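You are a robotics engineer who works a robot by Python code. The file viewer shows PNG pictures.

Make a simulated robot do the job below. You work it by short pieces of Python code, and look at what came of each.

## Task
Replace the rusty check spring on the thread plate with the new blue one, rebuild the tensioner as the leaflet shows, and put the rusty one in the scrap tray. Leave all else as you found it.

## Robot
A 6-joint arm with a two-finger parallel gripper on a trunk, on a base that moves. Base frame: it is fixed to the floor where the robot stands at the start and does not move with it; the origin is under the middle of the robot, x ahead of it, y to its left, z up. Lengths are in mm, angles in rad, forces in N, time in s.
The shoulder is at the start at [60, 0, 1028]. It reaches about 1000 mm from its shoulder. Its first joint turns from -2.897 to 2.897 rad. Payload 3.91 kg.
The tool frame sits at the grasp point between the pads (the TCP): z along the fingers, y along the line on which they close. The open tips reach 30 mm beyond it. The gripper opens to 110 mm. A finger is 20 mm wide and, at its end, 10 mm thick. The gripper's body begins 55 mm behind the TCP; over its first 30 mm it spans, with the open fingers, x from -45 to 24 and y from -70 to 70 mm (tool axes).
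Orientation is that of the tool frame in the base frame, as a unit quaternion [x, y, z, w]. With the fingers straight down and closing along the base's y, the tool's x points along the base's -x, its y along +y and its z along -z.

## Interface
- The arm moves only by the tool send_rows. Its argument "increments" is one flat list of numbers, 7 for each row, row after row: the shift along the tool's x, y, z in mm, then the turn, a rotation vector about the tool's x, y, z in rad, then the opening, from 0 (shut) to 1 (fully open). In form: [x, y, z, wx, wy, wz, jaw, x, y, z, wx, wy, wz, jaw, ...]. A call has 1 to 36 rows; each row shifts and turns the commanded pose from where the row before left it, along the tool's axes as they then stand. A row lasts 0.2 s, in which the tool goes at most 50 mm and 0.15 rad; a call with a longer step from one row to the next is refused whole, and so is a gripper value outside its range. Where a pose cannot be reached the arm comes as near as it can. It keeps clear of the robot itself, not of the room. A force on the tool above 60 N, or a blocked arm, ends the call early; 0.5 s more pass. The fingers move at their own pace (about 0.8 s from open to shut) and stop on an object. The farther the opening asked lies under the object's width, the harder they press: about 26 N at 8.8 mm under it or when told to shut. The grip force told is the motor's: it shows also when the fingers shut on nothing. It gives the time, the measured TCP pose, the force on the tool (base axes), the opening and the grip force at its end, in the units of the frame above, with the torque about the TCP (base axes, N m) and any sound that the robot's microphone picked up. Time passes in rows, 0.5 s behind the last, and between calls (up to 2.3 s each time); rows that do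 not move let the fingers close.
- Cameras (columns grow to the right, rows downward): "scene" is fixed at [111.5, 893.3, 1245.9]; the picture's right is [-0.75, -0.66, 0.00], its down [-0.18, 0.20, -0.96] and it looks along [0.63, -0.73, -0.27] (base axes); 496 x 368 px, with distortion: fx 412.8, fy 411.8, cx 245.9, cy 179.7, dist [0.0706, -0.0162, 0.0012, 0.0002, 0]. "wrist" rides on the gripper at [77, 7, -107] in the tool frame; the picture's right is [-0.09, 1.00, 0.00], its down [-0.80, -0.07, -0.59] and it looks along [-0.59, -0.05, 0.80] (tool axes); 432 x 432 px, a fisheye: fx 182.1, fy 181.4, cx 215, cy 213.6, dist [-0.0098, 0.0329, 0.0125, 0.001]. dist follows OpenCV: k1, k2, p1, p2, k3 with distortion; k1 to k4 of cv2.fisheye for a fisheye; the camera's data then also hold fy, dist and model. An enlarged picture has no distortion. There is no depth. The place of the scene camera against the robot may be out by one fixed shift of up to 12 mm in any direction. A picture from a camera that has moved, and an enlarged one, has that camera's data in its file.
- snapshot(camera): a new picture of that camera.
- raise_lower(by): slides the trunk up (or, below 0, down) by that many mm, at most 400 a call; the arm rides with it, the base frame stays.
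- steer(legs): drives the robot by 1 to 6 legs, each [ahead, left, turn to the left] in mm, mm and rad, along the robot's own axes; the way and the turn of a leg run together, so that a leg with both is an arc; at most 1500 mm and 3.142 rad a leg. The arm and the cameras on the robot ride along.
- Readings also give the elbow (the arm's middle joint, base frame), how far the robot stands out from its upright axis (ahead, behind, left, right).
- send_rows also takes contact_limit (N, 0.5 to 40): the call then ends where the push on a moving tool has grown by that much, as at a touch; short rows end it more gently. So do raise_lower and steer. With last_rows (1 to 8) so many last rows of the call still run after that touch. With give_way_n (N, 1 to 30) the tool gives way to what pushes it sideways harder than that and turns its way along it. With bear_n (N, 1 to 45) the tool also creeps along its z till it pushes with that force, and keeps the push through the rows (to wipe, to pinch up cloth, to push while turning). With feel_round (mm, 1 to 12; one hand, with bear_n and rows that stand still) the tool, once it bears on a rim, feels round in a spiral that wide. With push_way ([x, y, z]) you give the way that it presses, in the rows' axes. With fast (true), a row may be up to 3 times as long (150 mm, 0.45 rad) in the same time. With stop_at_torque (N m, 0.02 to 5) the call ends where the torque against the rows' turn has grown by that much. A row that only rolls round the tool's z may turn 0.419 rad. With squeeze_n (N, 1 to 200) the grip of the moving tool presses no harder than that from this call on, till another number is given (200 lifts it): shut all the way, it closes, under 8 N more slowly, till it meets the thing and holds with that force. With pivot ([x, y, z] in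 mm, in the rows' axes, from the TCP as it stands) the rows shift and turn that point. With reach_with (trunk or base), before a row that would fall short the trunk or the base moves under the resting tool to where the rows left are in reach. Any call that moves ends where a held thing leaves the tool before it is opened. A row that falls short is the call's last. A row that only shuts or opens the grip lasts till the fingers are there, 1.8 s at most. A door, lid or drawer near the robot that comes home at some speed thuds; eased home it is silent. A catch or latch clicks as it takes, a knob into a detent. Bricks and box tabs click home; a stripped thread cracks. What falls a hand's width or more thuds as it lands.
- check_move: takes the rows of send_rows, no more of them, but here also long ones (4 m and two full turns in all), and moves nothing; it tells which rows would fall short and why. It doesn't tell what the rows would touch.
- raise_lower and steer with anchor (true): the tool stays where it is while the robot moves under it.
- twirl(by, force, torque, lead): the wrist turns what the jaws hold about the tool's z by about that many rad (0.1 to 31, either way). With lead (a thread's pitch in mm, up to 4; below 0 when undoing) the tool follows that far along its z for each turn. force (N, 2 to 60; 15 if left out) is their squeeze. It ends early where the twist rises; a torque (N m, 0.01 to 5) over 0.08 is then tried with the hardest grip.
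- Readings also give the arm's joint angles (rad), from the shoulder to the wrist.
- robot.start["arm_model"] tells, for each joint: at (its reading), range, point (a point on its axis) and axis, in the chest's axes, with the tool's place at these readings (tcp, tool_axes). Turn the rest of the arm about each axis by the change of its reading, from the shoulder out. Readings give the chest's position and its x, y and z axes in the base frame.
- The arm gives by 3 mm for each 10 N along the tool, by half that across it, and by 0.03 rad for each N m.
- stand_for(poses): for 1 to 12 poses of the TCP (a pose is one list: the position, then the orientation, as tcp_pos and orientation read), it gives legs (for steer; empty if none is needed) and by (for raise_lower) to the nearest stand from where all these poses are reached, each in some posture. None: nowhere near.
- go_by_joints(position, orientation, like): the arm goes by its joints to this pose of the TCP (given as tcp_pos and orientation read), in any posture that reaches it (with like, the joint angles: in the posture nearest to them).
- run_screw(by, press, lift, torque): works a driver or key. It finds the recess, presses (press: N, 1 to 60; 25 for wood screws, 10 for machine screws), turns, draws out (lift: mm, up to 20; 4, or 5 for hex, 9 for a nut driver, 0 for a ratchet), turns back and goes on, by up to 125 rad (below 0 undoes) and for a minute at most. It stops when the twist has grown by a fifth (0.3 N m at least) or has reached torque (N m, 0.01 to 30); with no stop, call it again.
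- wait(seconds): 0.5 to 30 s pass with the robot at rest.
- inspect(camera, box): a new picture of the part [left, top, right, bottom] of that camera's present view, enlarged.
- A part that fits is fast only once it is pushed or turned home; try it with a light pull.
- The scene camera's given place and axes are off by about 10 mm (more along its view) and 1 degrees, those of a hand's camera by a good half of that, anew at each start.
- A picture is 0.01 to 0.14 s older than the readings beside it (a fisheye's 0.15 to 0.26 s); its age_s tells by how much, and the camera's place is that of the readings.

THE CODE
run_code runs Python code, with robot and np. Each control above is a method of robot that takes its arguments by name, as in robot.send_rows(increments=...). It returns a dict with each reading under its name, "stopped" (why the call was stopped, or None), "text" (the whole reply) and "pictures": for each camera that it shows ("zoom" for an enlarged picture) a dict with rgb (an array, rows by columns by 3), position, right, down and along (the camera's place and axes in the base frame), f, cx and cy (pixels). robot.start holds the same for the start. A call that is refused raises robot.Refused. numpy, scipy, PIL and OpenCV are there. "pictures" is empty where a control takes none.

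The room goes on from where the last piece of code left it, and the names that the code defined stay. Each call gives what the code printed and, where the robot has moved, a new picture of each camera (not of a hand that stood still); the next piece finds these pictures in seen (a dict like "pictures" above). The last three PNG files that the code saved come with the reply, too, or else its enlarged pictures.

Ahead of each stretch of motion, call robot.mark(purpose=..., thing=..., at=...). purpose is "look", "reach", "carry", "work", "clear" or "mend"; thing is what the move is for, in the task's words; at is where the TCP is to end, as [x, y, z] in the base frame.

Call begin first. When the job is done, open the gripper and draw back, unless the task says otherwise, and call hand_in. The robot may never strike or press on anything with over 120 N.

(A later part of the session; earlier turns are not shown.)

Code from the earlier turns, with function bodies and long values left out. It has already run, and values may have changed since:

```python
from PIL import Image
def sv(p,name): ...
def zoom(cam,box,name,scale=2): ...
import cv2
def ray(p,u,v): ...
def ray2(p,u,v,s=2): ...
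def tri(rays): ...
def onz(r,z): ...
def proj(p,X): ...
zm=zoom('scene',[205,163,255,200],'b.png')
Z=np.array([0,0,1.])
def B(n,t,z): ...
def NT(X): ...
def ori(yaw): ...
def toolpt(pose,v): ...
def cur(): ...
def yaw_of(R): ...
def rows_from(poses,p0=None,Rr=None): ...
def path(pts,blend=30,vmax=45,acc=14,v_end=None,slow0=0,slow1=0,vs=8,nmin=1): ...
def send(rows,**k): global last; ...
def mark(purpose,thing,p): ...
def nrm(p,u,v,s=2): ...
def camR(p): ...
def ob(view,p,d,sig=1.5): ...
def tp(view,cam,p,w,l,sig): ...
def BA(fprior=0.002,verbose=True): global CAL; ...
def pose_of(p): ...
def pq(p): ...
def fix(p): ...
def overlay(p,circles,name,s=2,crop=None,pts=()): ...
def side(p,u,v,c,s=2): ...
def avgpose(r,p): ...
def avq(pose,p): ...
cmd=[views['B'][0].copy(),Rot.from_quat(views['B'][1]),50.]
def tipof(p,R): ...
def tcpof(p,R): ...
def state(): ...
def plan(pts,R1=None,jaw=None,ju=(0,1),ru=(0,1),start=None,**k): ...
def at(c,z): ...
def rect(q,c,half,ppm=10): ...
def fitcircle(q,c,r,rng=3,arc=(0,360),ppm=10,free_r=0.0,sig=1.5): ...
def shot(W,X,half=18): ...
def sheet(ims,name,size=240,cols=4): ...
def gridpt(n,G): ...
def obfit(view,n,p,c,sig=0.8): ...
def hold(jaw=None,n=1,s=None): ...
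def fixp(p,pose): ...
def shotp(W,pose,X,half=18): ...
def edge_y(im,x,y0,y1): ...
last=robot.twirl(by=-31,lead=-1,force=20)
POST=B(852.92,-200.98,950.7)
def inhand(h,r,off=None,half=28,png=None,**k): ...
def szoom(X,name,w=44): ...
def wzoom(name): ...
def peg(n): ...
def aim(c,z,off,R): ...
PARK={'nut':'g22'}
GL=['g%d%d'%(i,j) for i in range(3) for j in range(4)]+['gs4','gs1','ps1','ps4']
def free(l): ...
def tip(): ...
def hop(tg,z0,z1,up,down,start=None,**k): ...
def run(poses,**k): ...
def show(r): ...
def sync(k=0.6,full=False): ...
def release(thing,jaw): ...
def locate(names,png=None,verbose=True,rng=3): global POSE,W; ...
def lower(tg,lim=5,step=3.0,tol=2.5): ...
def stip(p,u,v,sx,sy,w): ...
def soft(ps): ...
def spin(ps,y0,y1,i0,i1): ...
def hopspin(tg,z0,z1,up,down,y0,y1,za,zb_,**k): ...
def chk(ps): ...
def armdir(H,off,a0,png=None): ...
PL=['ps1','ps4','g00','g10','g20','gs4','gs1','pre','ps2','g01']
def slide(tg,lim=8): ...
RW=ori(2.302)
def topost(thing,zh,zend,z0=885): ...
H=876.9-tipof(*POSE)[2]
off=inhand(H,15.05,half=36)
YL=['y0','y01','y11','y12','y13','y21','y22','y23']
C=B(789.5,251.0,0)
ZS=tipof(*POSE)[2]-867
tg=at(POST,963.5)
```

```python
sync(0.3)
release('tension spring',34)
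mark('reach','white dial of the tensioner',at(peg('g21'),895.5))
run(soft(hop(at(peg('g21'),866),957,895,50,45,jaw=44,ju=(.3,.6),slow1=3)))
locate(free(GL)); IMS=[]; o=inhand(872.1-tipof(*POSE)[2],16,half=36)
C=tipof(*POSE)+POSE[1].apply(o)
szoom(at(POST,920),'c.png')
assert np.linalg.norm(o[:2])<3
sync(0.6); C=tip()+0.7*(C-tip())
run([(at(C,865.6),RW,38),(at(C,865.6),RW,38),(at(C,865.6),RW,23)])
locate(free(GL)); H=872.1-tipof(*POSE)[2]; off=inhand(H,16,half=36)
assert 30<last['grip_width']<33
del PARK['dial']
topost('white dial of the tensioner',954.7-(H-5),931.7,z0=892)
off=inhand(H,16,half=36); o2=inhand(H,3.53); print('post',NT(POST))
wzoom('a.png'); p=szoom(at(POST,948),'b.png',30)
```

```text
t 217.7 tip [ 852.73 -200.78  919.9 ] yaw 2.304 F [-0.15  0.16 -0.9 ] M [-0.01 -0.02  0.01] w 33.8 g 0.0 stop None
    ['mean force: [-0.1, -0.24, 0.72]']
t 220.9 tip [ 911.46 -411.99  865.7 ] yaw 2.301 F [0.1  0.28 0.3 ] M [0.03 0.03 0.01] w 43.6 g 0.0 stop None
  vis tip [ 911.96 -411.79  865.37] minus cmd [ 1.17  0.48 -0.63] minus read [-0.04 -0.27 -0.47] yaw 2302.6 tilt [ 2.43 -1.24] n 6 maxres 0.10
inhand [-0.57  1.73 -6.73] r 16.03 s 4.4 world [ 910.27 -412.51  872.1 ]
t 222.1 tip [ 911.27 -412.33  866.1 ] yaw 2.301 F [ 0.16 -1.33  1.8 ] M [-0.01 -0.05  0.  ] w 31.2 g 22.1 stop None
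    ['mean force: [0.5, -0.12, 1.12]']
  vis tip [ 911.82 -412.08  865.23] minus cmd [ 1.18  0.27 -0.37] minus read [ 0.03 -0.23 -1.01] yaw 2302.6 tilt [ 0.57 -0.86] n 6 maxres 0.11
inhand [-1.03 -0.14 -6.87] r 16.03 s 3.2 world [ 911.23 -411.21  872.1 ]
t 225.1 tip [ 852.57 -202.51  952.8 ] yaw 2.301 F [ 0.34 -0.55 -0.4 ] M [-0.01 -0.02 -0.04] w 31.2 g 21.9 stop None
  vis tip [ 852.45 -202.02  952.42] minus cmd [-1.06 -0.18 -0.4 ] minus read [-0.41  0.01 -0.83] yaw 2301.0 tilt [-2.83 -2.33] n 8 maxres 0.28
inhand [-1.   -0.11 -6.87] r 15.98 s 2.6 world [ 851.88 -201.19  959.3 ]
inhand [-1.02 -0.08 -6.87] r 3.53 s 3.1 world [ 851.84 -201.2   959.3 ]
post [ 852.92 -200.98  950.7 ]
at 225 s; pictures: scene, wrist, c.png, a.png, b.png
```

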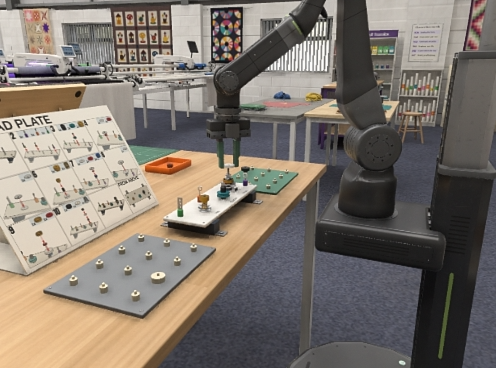

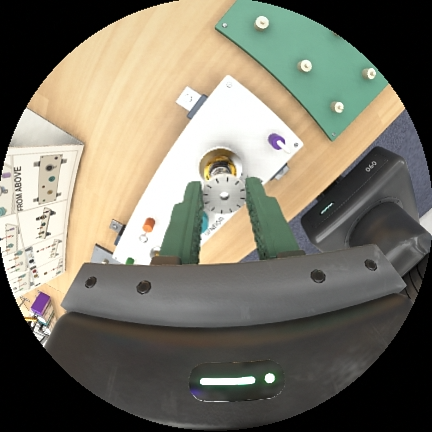

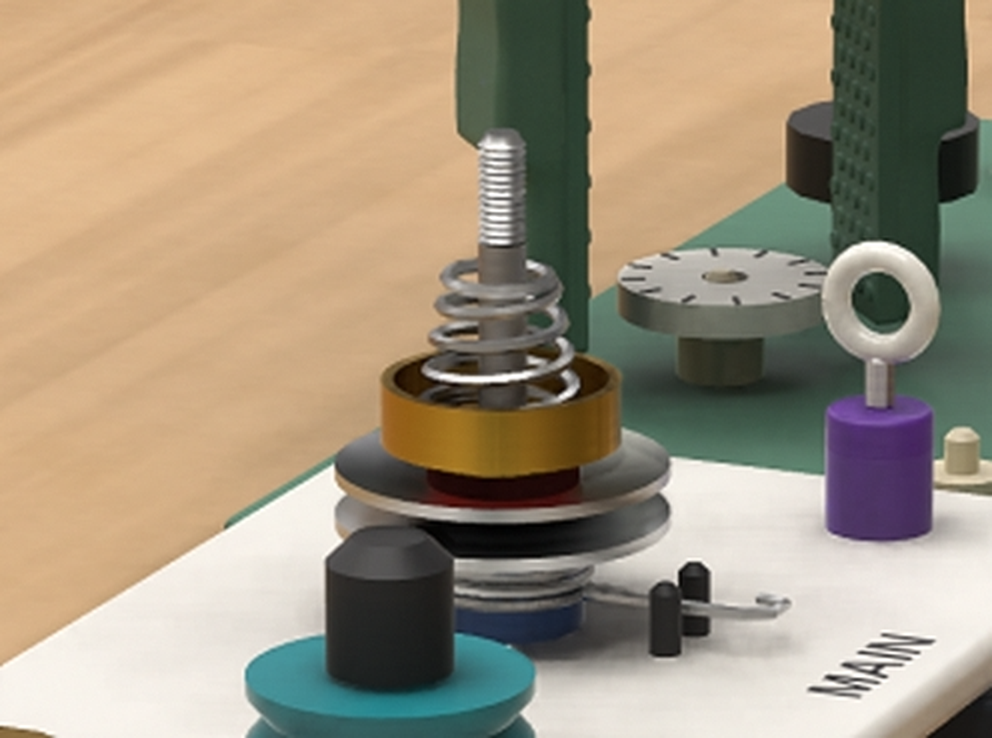

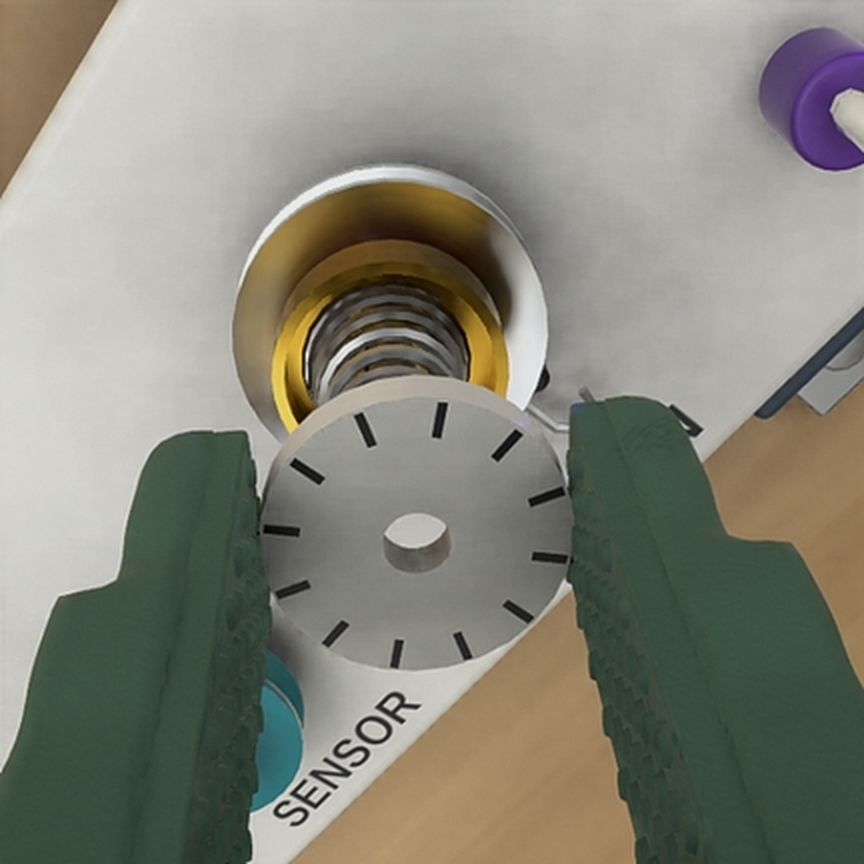

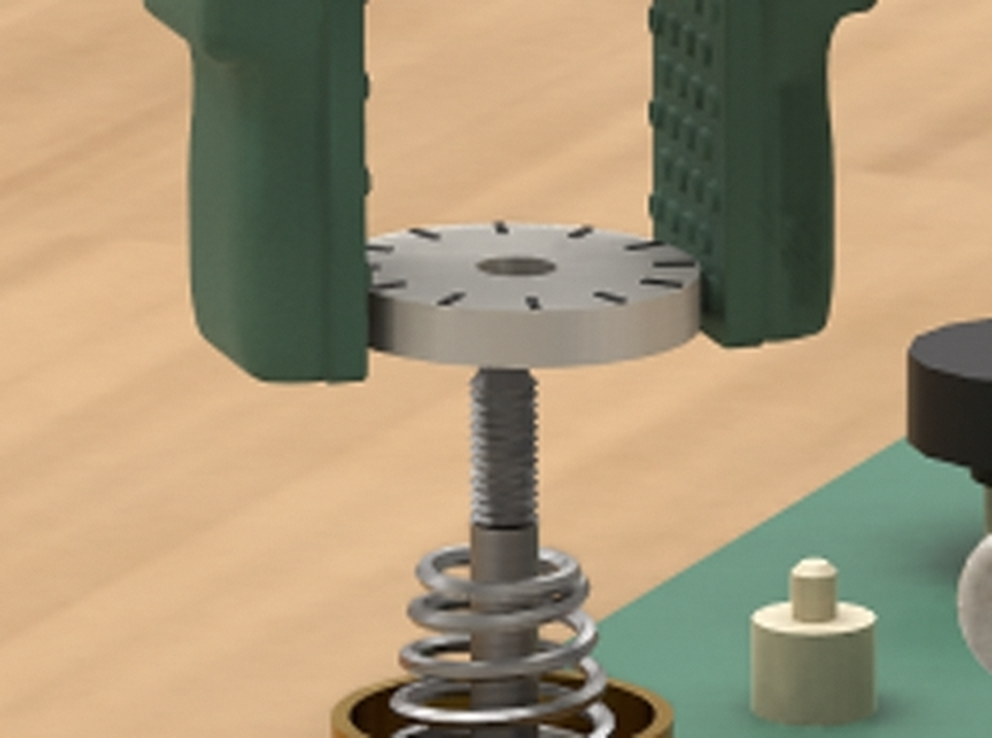

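```python
sync(0.75)
slide(aim(POST,938.2-H,off,RW),lim=6)
locate(free(PL)); inhand(H,16,half=36)
assert tipof(*POSE)[2]+H<940
sync(0.3)
release('white dial of the tensioner',44)
mark('reach','black nut of the tensioner',at(peg('g22'),901))
run(soft(hop(at(peg('g22'),871.5),957,898,50,45,slow1=3)))
locate(free(GL)+['gs3']); IMS=[]; o=inhand(881.1-tipof(*POSE)[2],3.35)
C=tipof(*POSE)+POSE[1].apply(o)
szoom(at(POST,920),'c.png')
assert np.linalg.norm(o[:2])<3.5
sync(0.6); C=tip()+0.7*(C-tip())
run([(at(C,871),RW,37),(at(C,871),RW,37),(at(C,871),RW,20)])
locate(free(GL)+['gs3']); H=881.1-tipof(*POSE)[2]; off=inhand(H,3.35)
wzoom('a.png'); p=szoom(peg('g22')+5*Z,'b.png')
```

```text
t 227.0 tip [ 852.74 -202.04  933.1 ] yaw 2.301 F [-0.61 -0.21 -0.6 ] M [ 0.01 -0.03  0.01] w 31.2 g 21.6 stop None
  vis tip [ 853.32 -201.5   932.58] minus cmd [-0.18  0.3   1.25] minus read [ 0.19  0.7  -0.43] yaw 2301.4 tilt [-1.82 -1.93] n 8 maxres 0.26
inhand [-1.02 -0.12 -6.87] r 15.99 s 3.0 world [ 852.75 -200.65  939.45]
t 227.8 tip [ 852.51 -201.22  932.1 ] yaw 2.301 F [-0.03 -0.09 -0.3 ] M [-0.    0.02 -0.02] w 44.1 g 0.0 stop None
    ['mean force: [0.22, 0.08, 0.19]']
t 231.4 tip [ 910.21 -477.09  872.6 ] yaw 2.301 F [-0.73 -0.27  0.1 ] M [-0.02  0.02  0.  ] w 44.1 g 0.0 stop None
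  vis tip [ 910.25 -476.62  870.28] minus cmd [ 0.12 -0.12 -1.22] minus read [-0.48 -0.05 -1.64] yaw 2303.2 tilt [-2.83 -0.56] n 4 maxres 0.45
inhand [ -0.42  -0.   -10.81] r 3.32 s 4.4 world [ 910.  -476.3  881.1]
t 232.9 tip [ 911.61 -474.49  872.5 ] yaw 2.304 F [-0.18 -0.79  0.2 ] M [ 0.02  0.02 -0.01] w 29.0 g 23.1 stop None
    ['mean force: [-0.22, -0.28, -0.06]']
  vis tip [ 910.39 -475.79  871.24] minus cmd [0.33 0.59 0.24] minus read [-1.01 -1.33 -1.06] yaw 2302.7 tilt [-4.78  0.02] n 6 maxres 0.47
inhand [-0.44 -0.02 -9.86] r 3.34 s 4.5 world [ 910.16 -475.45  881.1 ]
at 233 s; pictures: scene, wrist, c.png, a.png, b.png
```

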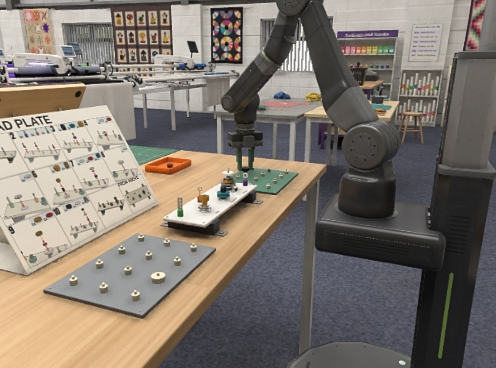

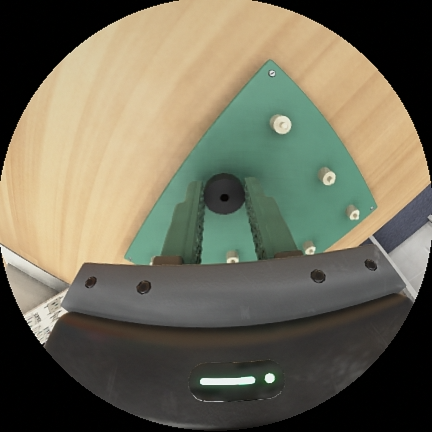

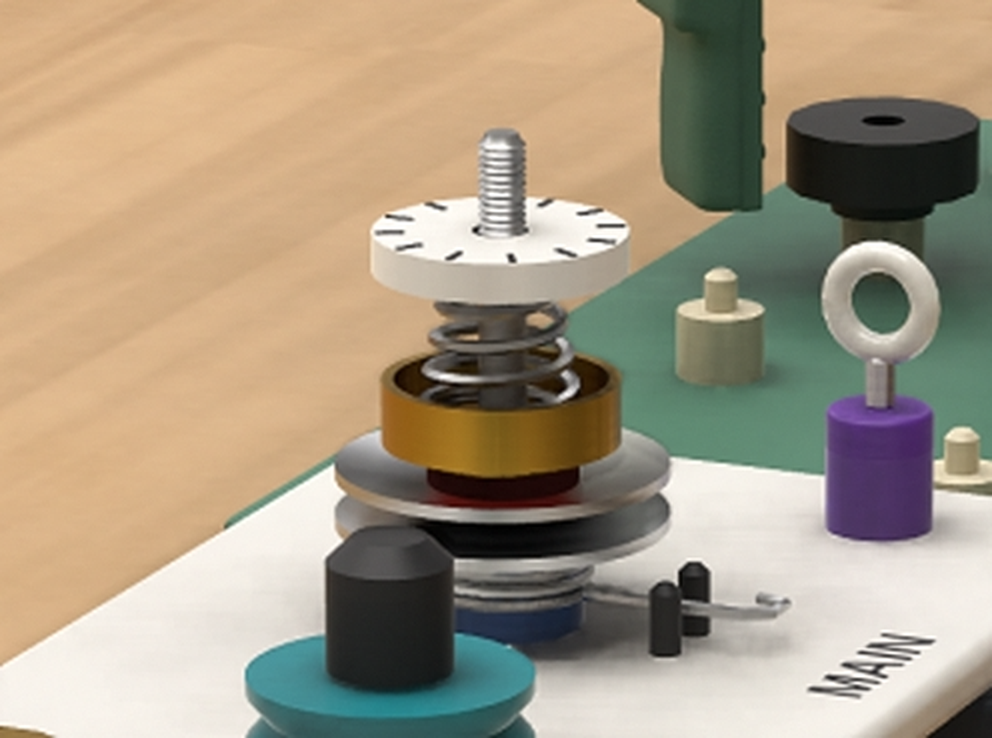

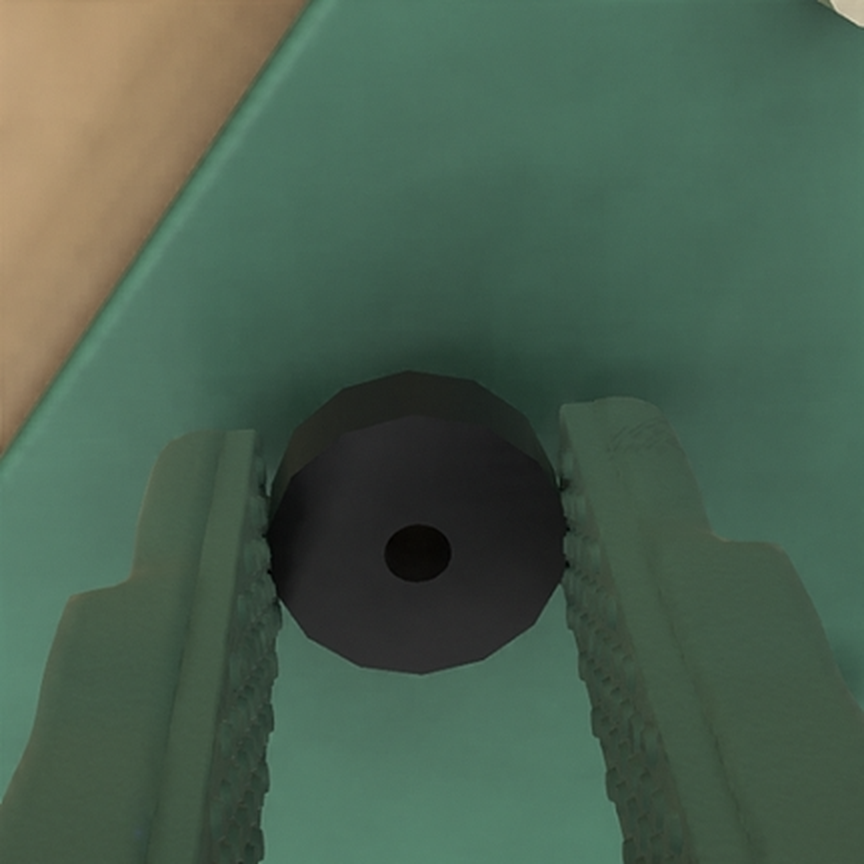

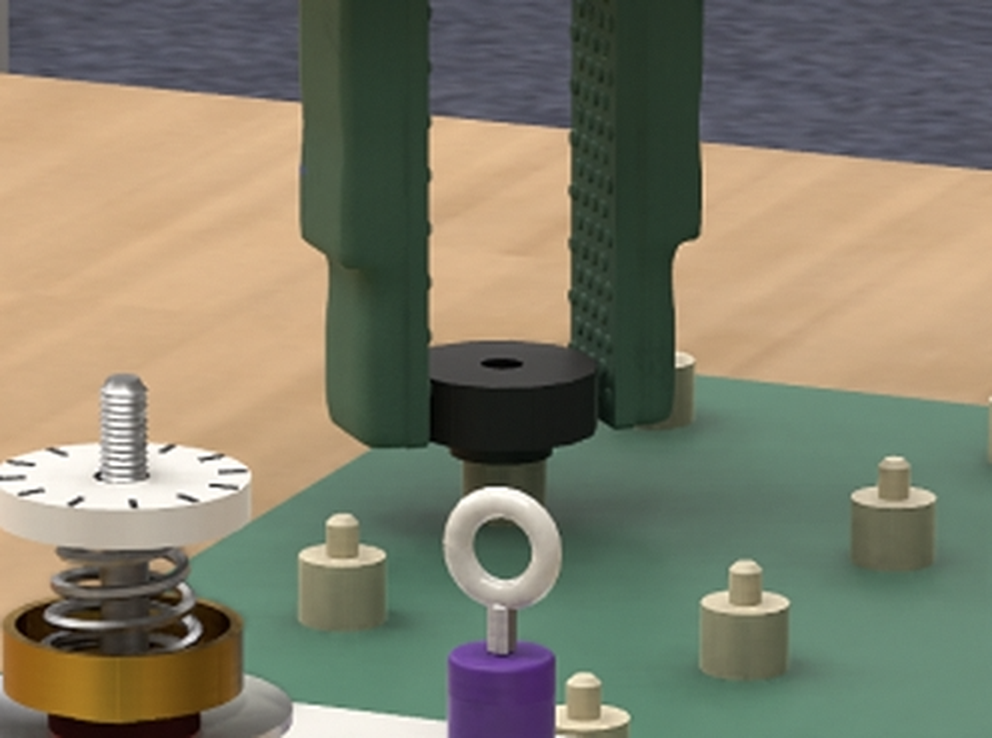

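```python
del PARK['nut']
sync(0.5); YN=3.0; RN=ori(YN)
tg=aim(POST,958.4,off,RN); mark('carry','black nut of the tensioner',at(tg,976.5))
ps=soft(hopspin(tg,892,967,60,40,2.302,YN,955,960,slow0=6,vs=7,slow1=3)); chk(ps)
run(ps)
locate(free(PL)+['g11','g21']); off=inhand(H,3.35); print('post',NT(POST))
wzoom('a.png'); p=szoom(at(POST,950),'b.png',30)
```

```text
16 every row is in reach
t 236.8 tip [ 852.39 -202.42  959.1 ] yaw 2.999 F [ 0.3   0.53 -1.2 ] M [-0.01 -0.05  0.  ] w 28.5 g 21.7 stop None
  vis tip [ 852.49 -200.05  959.45] minus cmd [-0.86  1.01  1.05] minus read [ 0.01  1.4  -0.24] yaw 2998.4 tilt [-3.55  0.67] n 10 maxres 0.21
inhand [-0.29 -0.04 -9.86] r 3.34 s 3.5 world [ 852.25 -199.97  969.31]
post [ 852.92 -200.98  950.7 ]
at 237 s; pictures: scene, wrist, a.png, b.png
```

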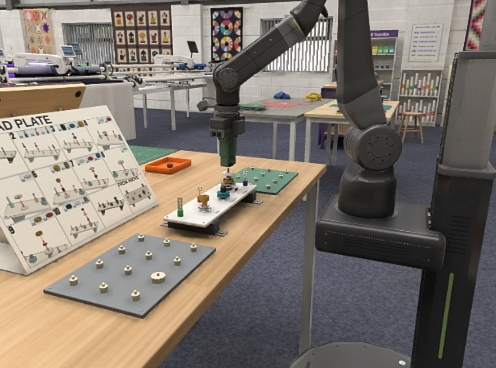

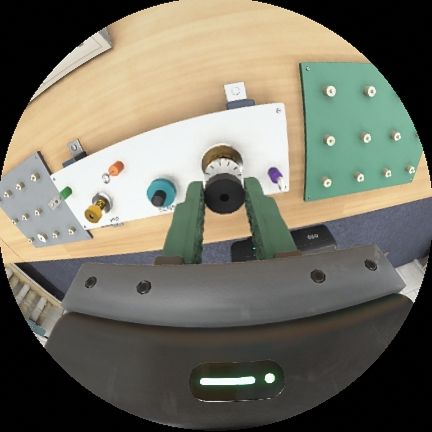

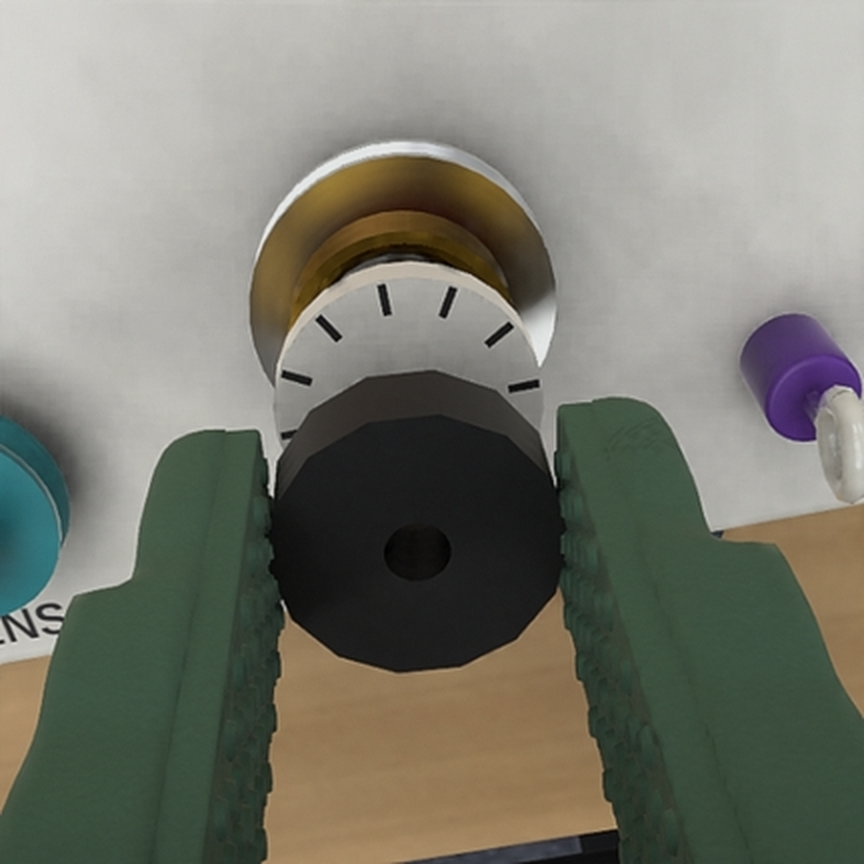

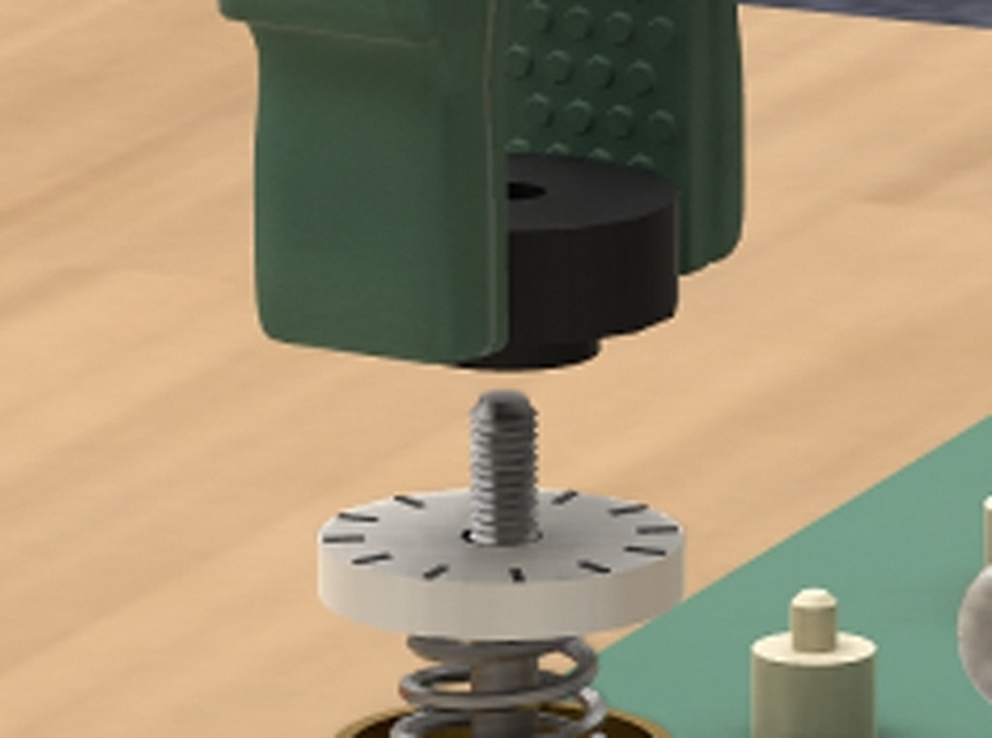

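```python
sync(0.75)
tg=aim(POST,944,off,RN)
run([(at(tg,z),RN,20) for z in (957.5,955.5,953.5,951.5,949.5,948,947,946,945,944)],contact_limit=4)
locate(free(PL)+['g11','g21']); off=inhand(H,3.35)
wzoom('a.png'); p=szoom(at(POST,945),'b.png',30)
```

```text
t 239.3 tip [ 853.21 -201.02  947.9 ] yaw 2.999 F [-0.24  3.17  2.2 ] M [ 0.02  0.02 -0.01] w 28.4 g 21.2 stop stopped in row 10: the force on the tool changed by as much as was asked; the commanded pose now lies on the row's line, as far along as the tool got
    ["stopped in row 10: the force on the tool changed by as much as was asked; the commanded pose now lies on the row's line, as far along as the tool got"]
  vis tip [ 853.23 -201.    946.86] minus cmd [0.02 0.06 2.86] minus read [-0.8  -0.95 -0.63] yaw 2998.6 tilt [-3.69  1.19] n 10 maxres 0.21
inhand [-0.25 -0.09 -9.86] r 3.33 s 3.4 world [ 853.03 -200.89  956.72]
at 239 s; pictures: scene, wrist, a.png, b.png
```

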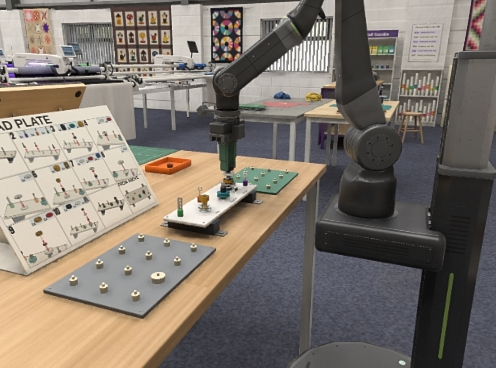

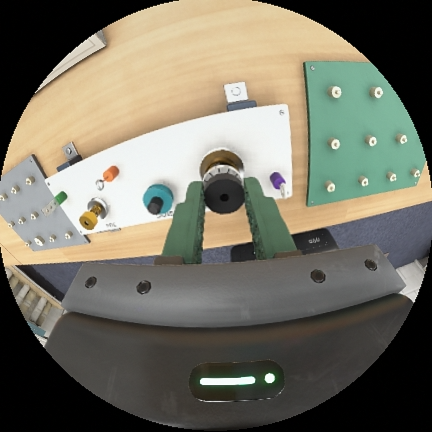

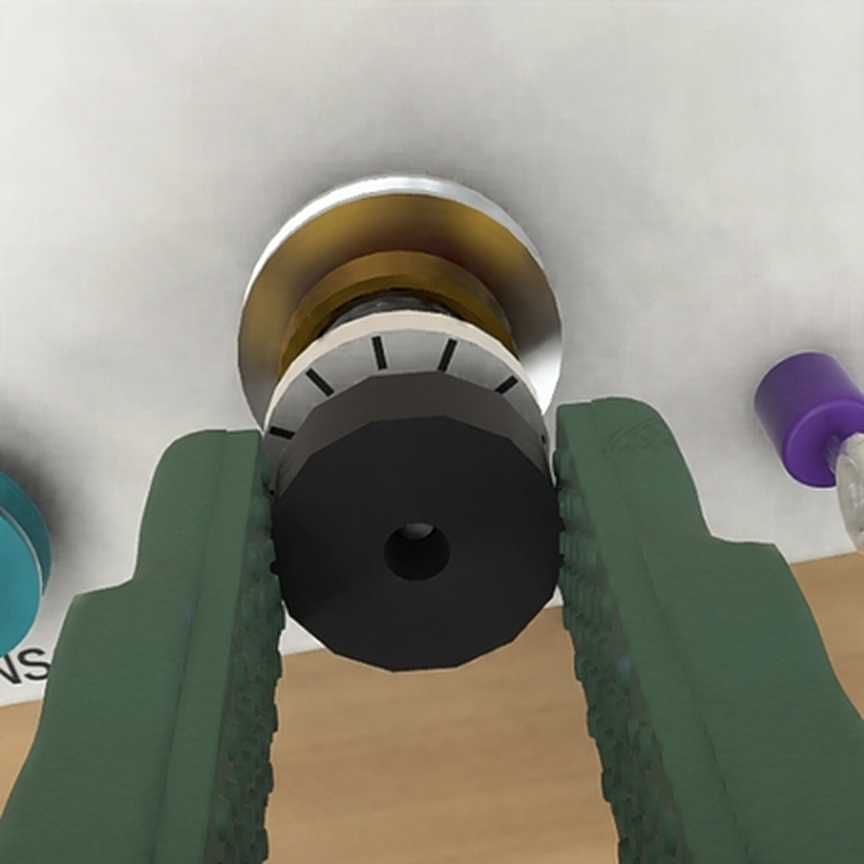

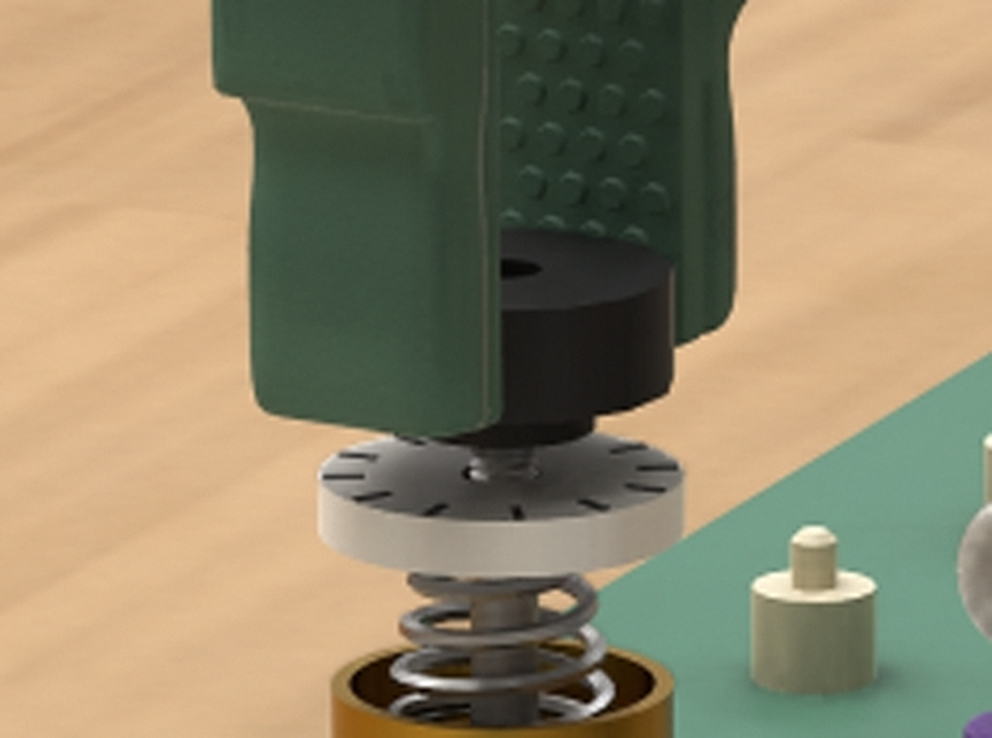

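```python
mark('work','black nut of the tensioner',at(POST,972.5))
last=robot.twirl(by=31,lead=1,force=15); show(last)
locate(free(PL)+['g11','g21'])
wzoom('a.png'); p=zoom('scene',[205,163,255,200],'b.png')
```

```text
t 296.7 tip [ 852.21 -201.05  943.2 ] yaw -2.254 F [ 0.15 -0.48  1.3 ] M [-0.02 -0.   -0.01] w 44.1 g 0.0 stop None
    ['mean force: [0.4, -0.43, 0.66]', 'fingers rolled: 27.227', 'strokes: 9']
  vis tip [ 852.57 -200.71  942.57] minus cmd [-0.63  0.35 -1.43] minus read [ 0.05 -0.02 -0.57] yaw -2256.4 tilt [11.32  7.05] n 7 maxres 0.25
at 297 s; pictures: scene, wrist, a.png, b.png
```

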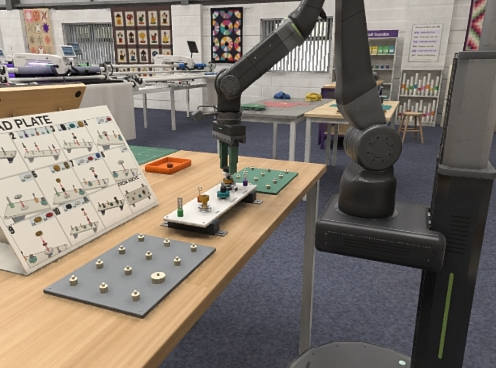

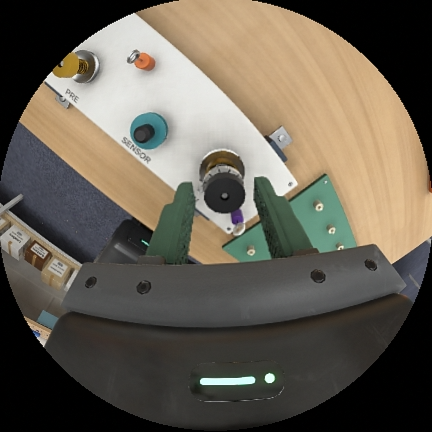

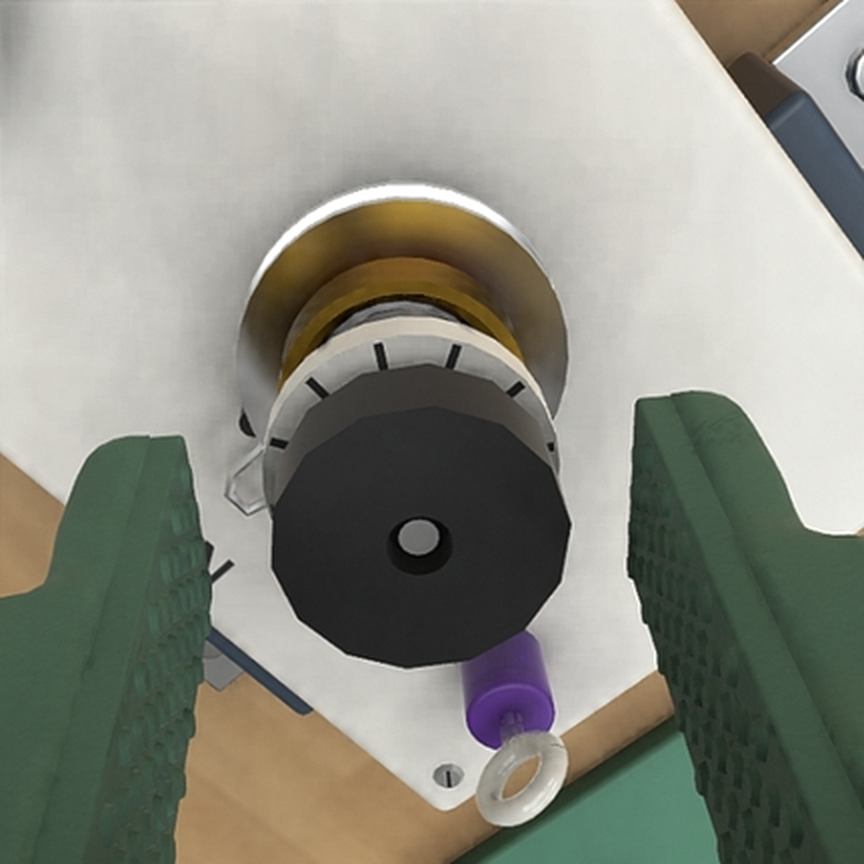

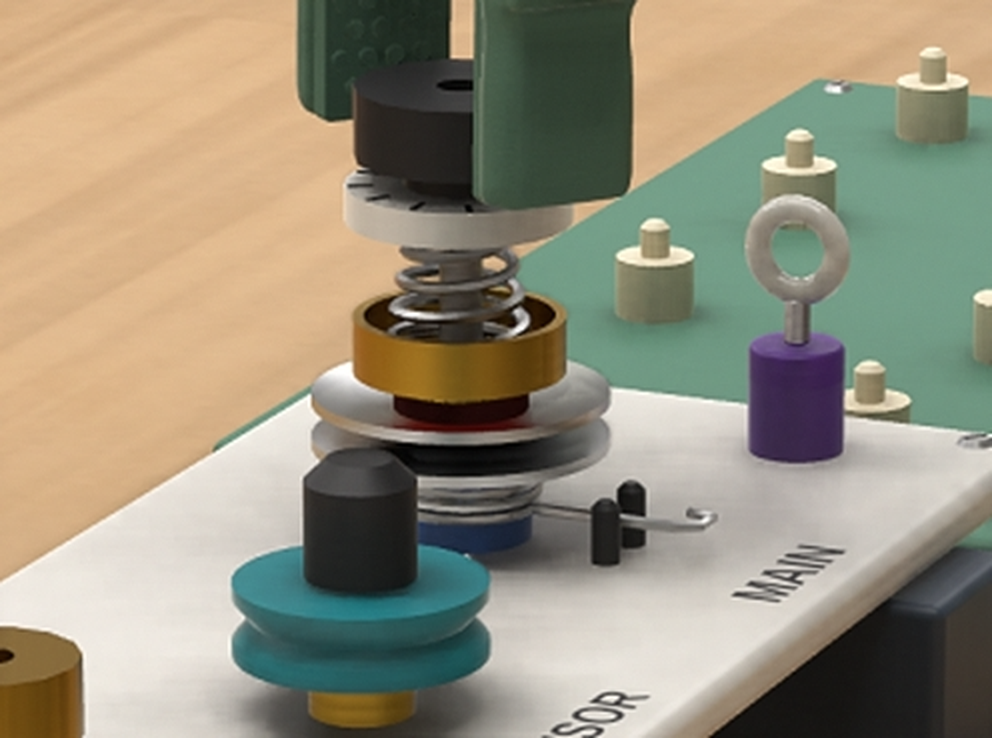

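```python
print(last['text']); print({k:v for k,v in last.items() if k not in('text','pictures')})
zs_=[robot.inspect(camera='scene',box=[205,163,255,200])['pictures']['zoom']['rgb'] for _ in range(1)][0]
a=zm['rgb'][20:130,165:240];b=zs_[20:130,165:240]
Image.fromarray(cv2.resize(np.hstack([a,b]),None,fx=7,fy=7,interpolation=cv2.INTER_CUBIC)).save('a.png')
def holey(im):
    v=im[36:50,224:234].astype(float).mean((1,2)); w=np.maximum(0,np.median(v[[0,1,-1,-2]])-v-2); return 36+(np.arange(14)*w).sum()/w.sum()
print(holey(zm['rgb']),holey(zs_))
inhand(952.32-tipof(*POSE)[2],3.35); inhand(950.7-tipof(*POSE)[2],2.03);
```

```text
time_s: 296.7
tcp_pos: [869.7, 98.8, 973.2]
orientation: [0.816, 0.578, 0.006, 0.0]
contact_force: [0.3, -0.4, 1.3]
mean force: [0.4, -0.43, 0.66]
torque: [-0.02, -0.01, -0.01]
grip_width: 44.1
grasp_force: 0.0
joint angles: [-0.44, 0.393, 0.0, 1.859, 0.002, 0.876, 2.693]
elbow: [646.2, -33.6, 1444.5]
trunk travel left (down, up): [-443.0, 97.0]
robot x, y, heading: [504.1, -134.0, 0.346]
stands out: [501.0, 280.0, 280.0, 280.0]
chest position: [507.2, -136.8, 1027.1]
chest axes: [[0.9414, 0.3372, -0.0006], [-0.3372, 0.9414, -0.0004], [0.0004, 0.0006, 1.0]]
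fingers rolled: 27.227
strokes: 9
{'stopped': None, 'time_s': 296.7, 'tcp_pos': [869.7, 98.8, 973.2], 'orientation': [0.816, 0.578, 0.006, 0.0], 'contact_force': [0.3, -0.4, 1.3], 'mean force': [0.4, -0.43, 0.66], 'torque': [-0.02, -0.01, -0.01], 'grip_width': 44.1, 'grasp_force': 0.0, 'joint angles': [-0.44, 0.393, 0.0, 1.859, 0.002, 0.876, 2.693], 'elbow': [646.2, -33.6, 1444.5], 'trunk travel left (down, up)': [-443.0, 97.0], 'robot x, y, heading': [504.1, -134.0, 0.346], 'stands out': [501.0, 280.0, 280.0, 280.0], 'chest position': [507.2, -136.8, 1027.1], 'chest axes': [[0.9414, 0.3372, -0.0006], [-0.3372, 0.9414, -0.0004], [0.0004, 0.0006, 1.0]], 'fingers rolled': 27.227, 'strokes': 9}
42.04051071196711 42.19998844665242
inhand [ 0.38  0.23 -9.74] r 3.33 s 3.7 world [ 852.88 -200.63  952.32]
inhand [ 0.47  0.18 -8.12] r 2.02 s 7.0 world [ 852.92 -200.52  950.7 ]
at 297 s; pictures: a.png
```

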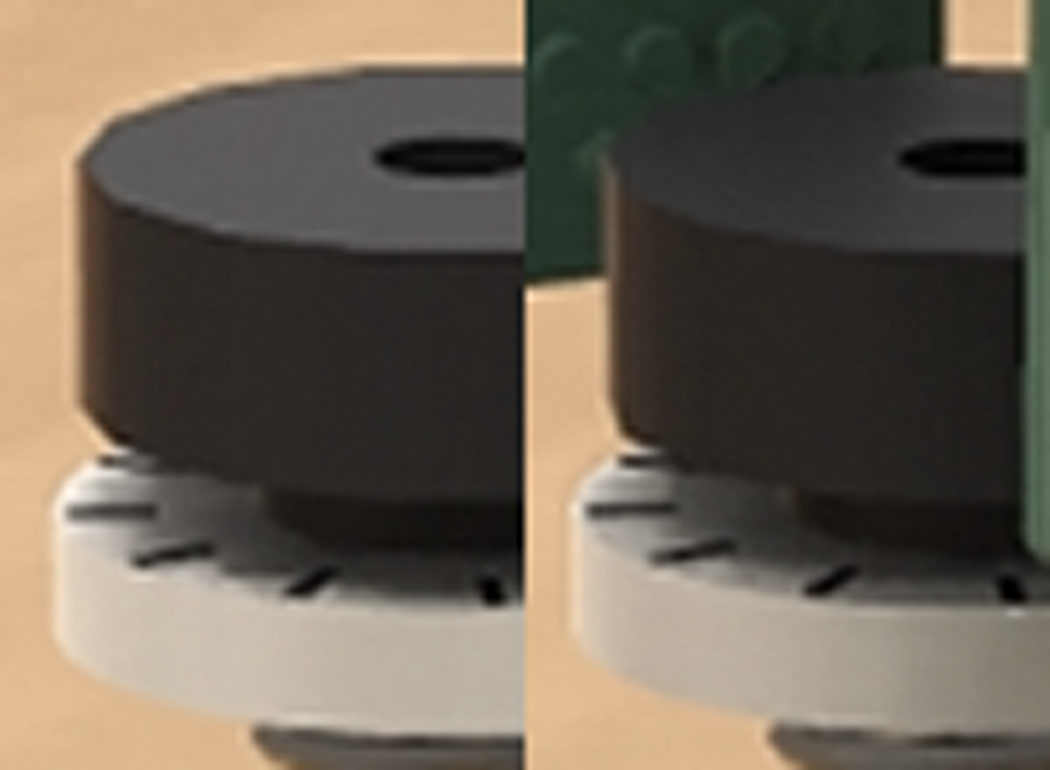

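```python
mark('work','black nut of the tensioner',at(POST,972.5))
last=robot.twirl(by=3.0,lead=1,force=15); show(last)
locate(free(PL)+['g11','g21'])
wzoom('a.png'); p=zoom('scene',[205,163,255,200],'b.png'); print(holey(p['rgb']))
```

```text
t 313.9 tip [ 854.31 -200.28  946.  ] yaw 0.627 F [-0.24  0.51  0.5 ] M [ 0.01 -0.01  0.02] w 43.2 g 0.0 stop it turns too hard, or the strokes slip, at about 0.57 N m
    ['mean force: [0.16, -0.41, 0.84]', 'fingers rolled: 0.297', 'strokes: 3', 'stopped: it turns too hard, or the strokes slip, at about 0.57 N m']
  vis tip [ 854.07 -199.92  943.07] minus cmd [ 0.87  1.15 -0.93] minus read [ 0.63  0.1  -2.27] yaw 625.8 tilt [10.06  2.46] n 10 maxres 0.13
code73:6: RuntimeWarning: invalid value encountered in scalar divide
  v=im[36:50,224:234].astype(float).mean((1,2)); w=np.maximum(0,np.median(v[[0,1,-1,-2]])-v-2); return 36+(np.arange(14)*w).sum()/w.sum()
nan
at 314 s; pictures: scene, wrist, a.png, b.png
```

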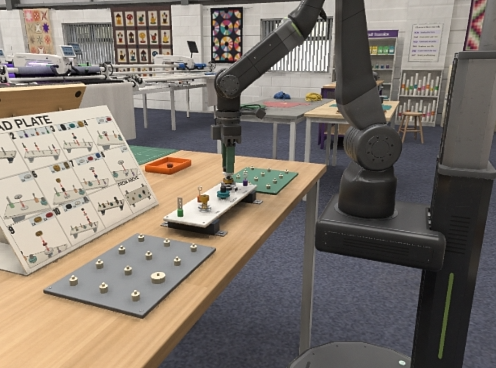

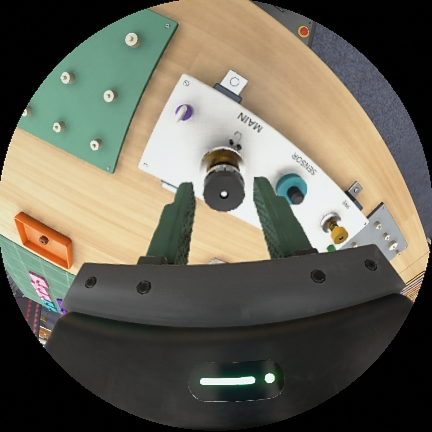

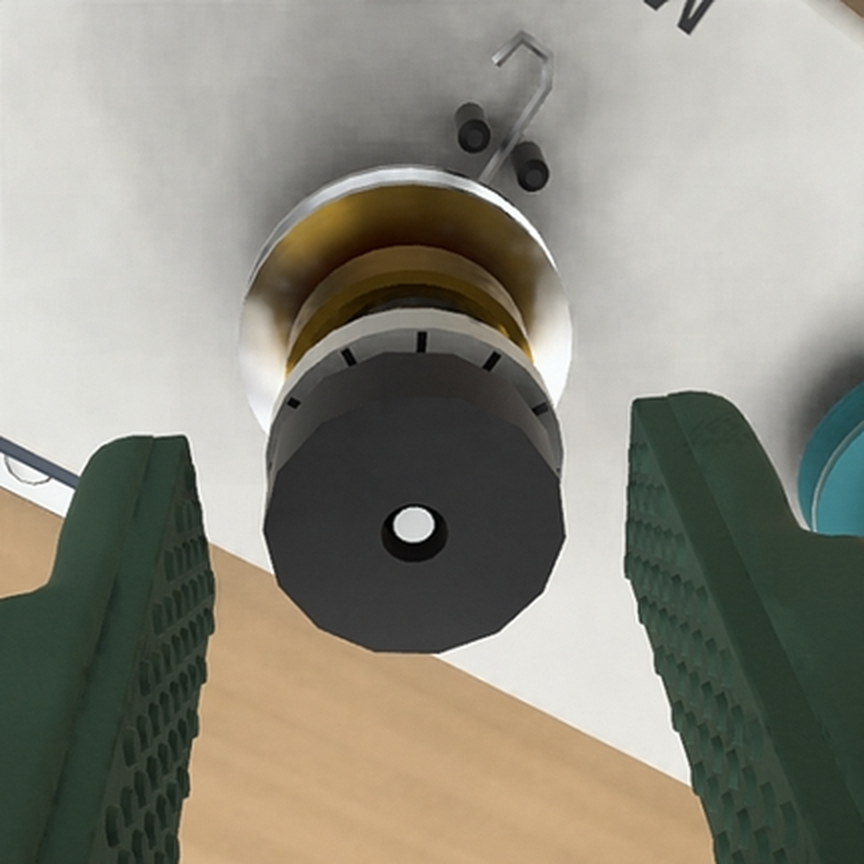

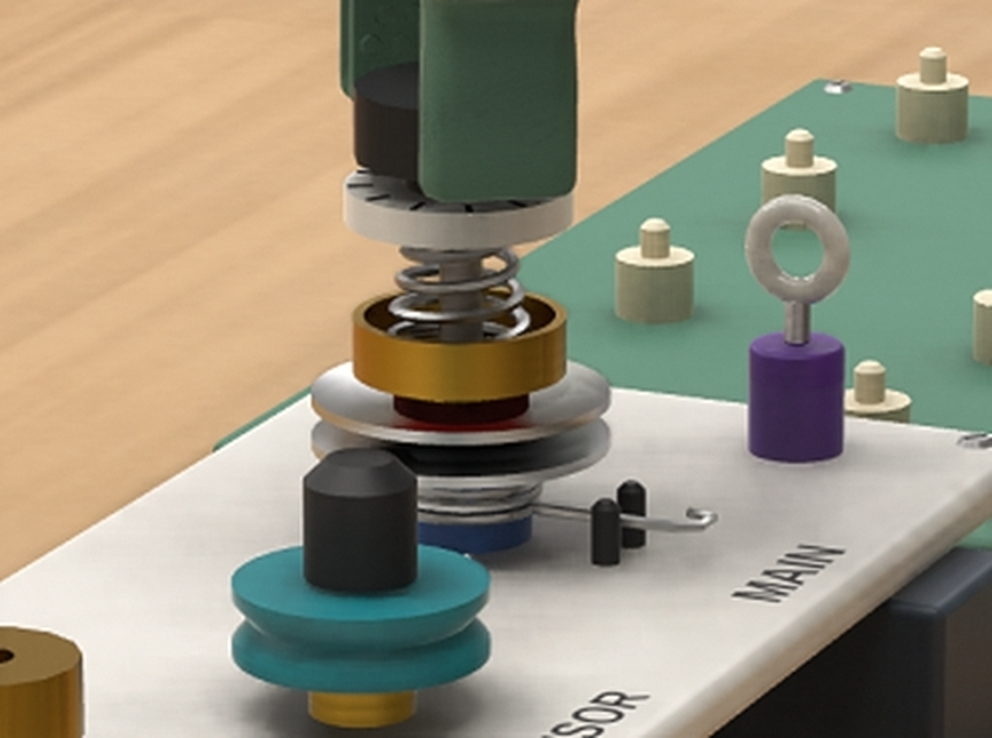

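```python
sync(full=True); cmd[2]=43
RE=cmd[1]
mark('work','black nut of the tensioner',at(POST,975))
run([(at(POST,943),RE,36),(at(POST,943),RE,20)])
run([(at(POST,z),RE,20) for z in (944,945,945,945)])
p=zoom('scene',[205,163,255,200],'b.png')
```

```text
t 314.6 tip [ 852.07 -202.98  943.8 ] yaw 0.627 F [-0.05 -0.73  0.7 ] M [0.24 0.1  0.06] w 28.3 g 21.8 stop None
t 315.5 tip [ 852.14 -203.03  943.8 ] yaw 0.631 F [ 1.13 -0.41 -3.4 ] M [-0.08 -0.04 -0.07] w 28.3 g 21.3 stop None
    ['mean force: [1.15, 0.4, -3.82]']
at 316 s; pictures: scene, wrist, b.png
```

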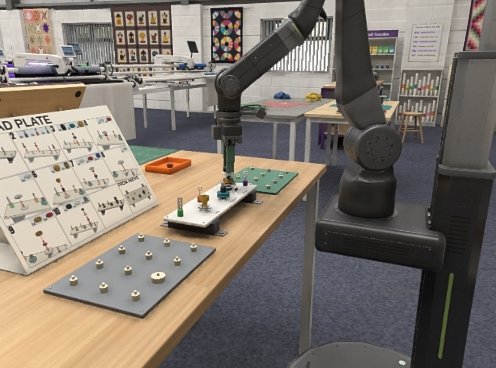

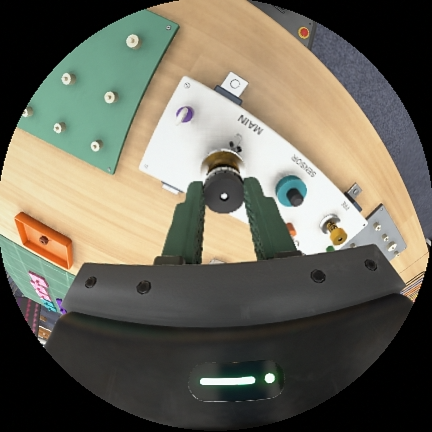

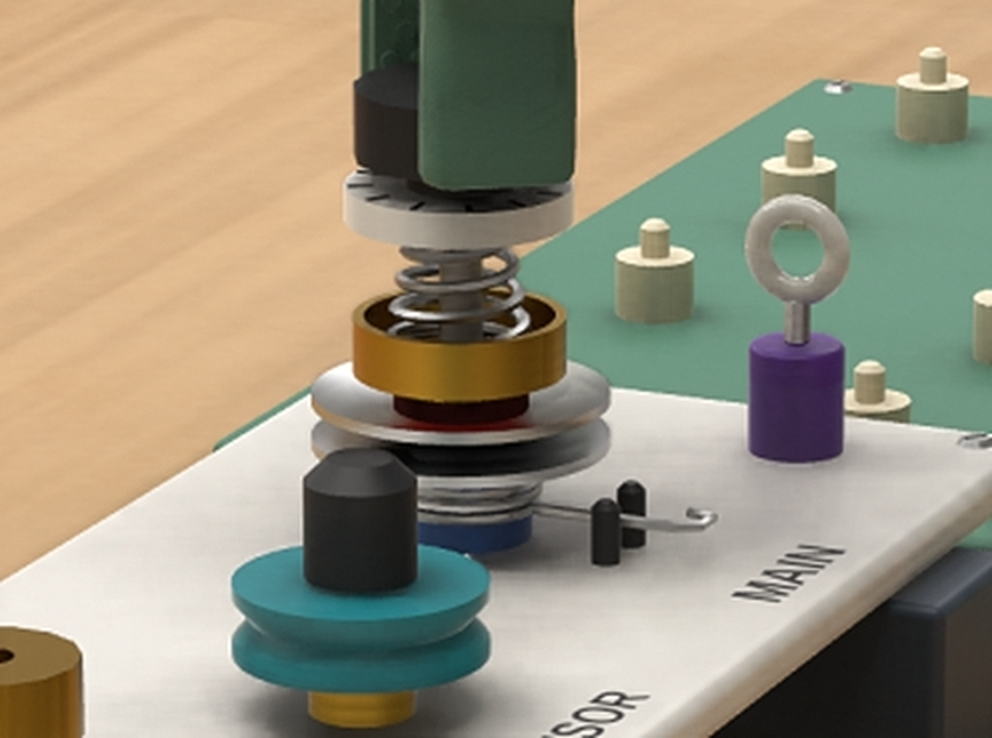

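```python
end=B(800,-260,1100)
mark('clear','rebuilt tensioner',end+30*Z)
s=(tip(),cmd[1],50)
run([s]+plan([at(POST,1020),end],jaw=110,ju=(.2,.9),start=s,blend=45,vmax=35,acc=10))
p=zoom('scene',[205,163,255,200],'a.png'); print(holey(zm['rgb']),holey(p['rgb']))
zoom('scene',[135,145,305,250],'b.png'); zoom('wrist',[110,120,350,262],'c.png');
```

```text
t 319.4 tip [ 799.33 -260.67 1100.3 ] yaw 0.624 F [-0.39 -0.5  -0.5 ] M [ 0.01 -0.01 -0.01] w 109.4 g 0.1 stop None
42.04051071196711 42.18993344064036
at 319 s; pictures: scene, wrist, a.png, b.png, c.png
```

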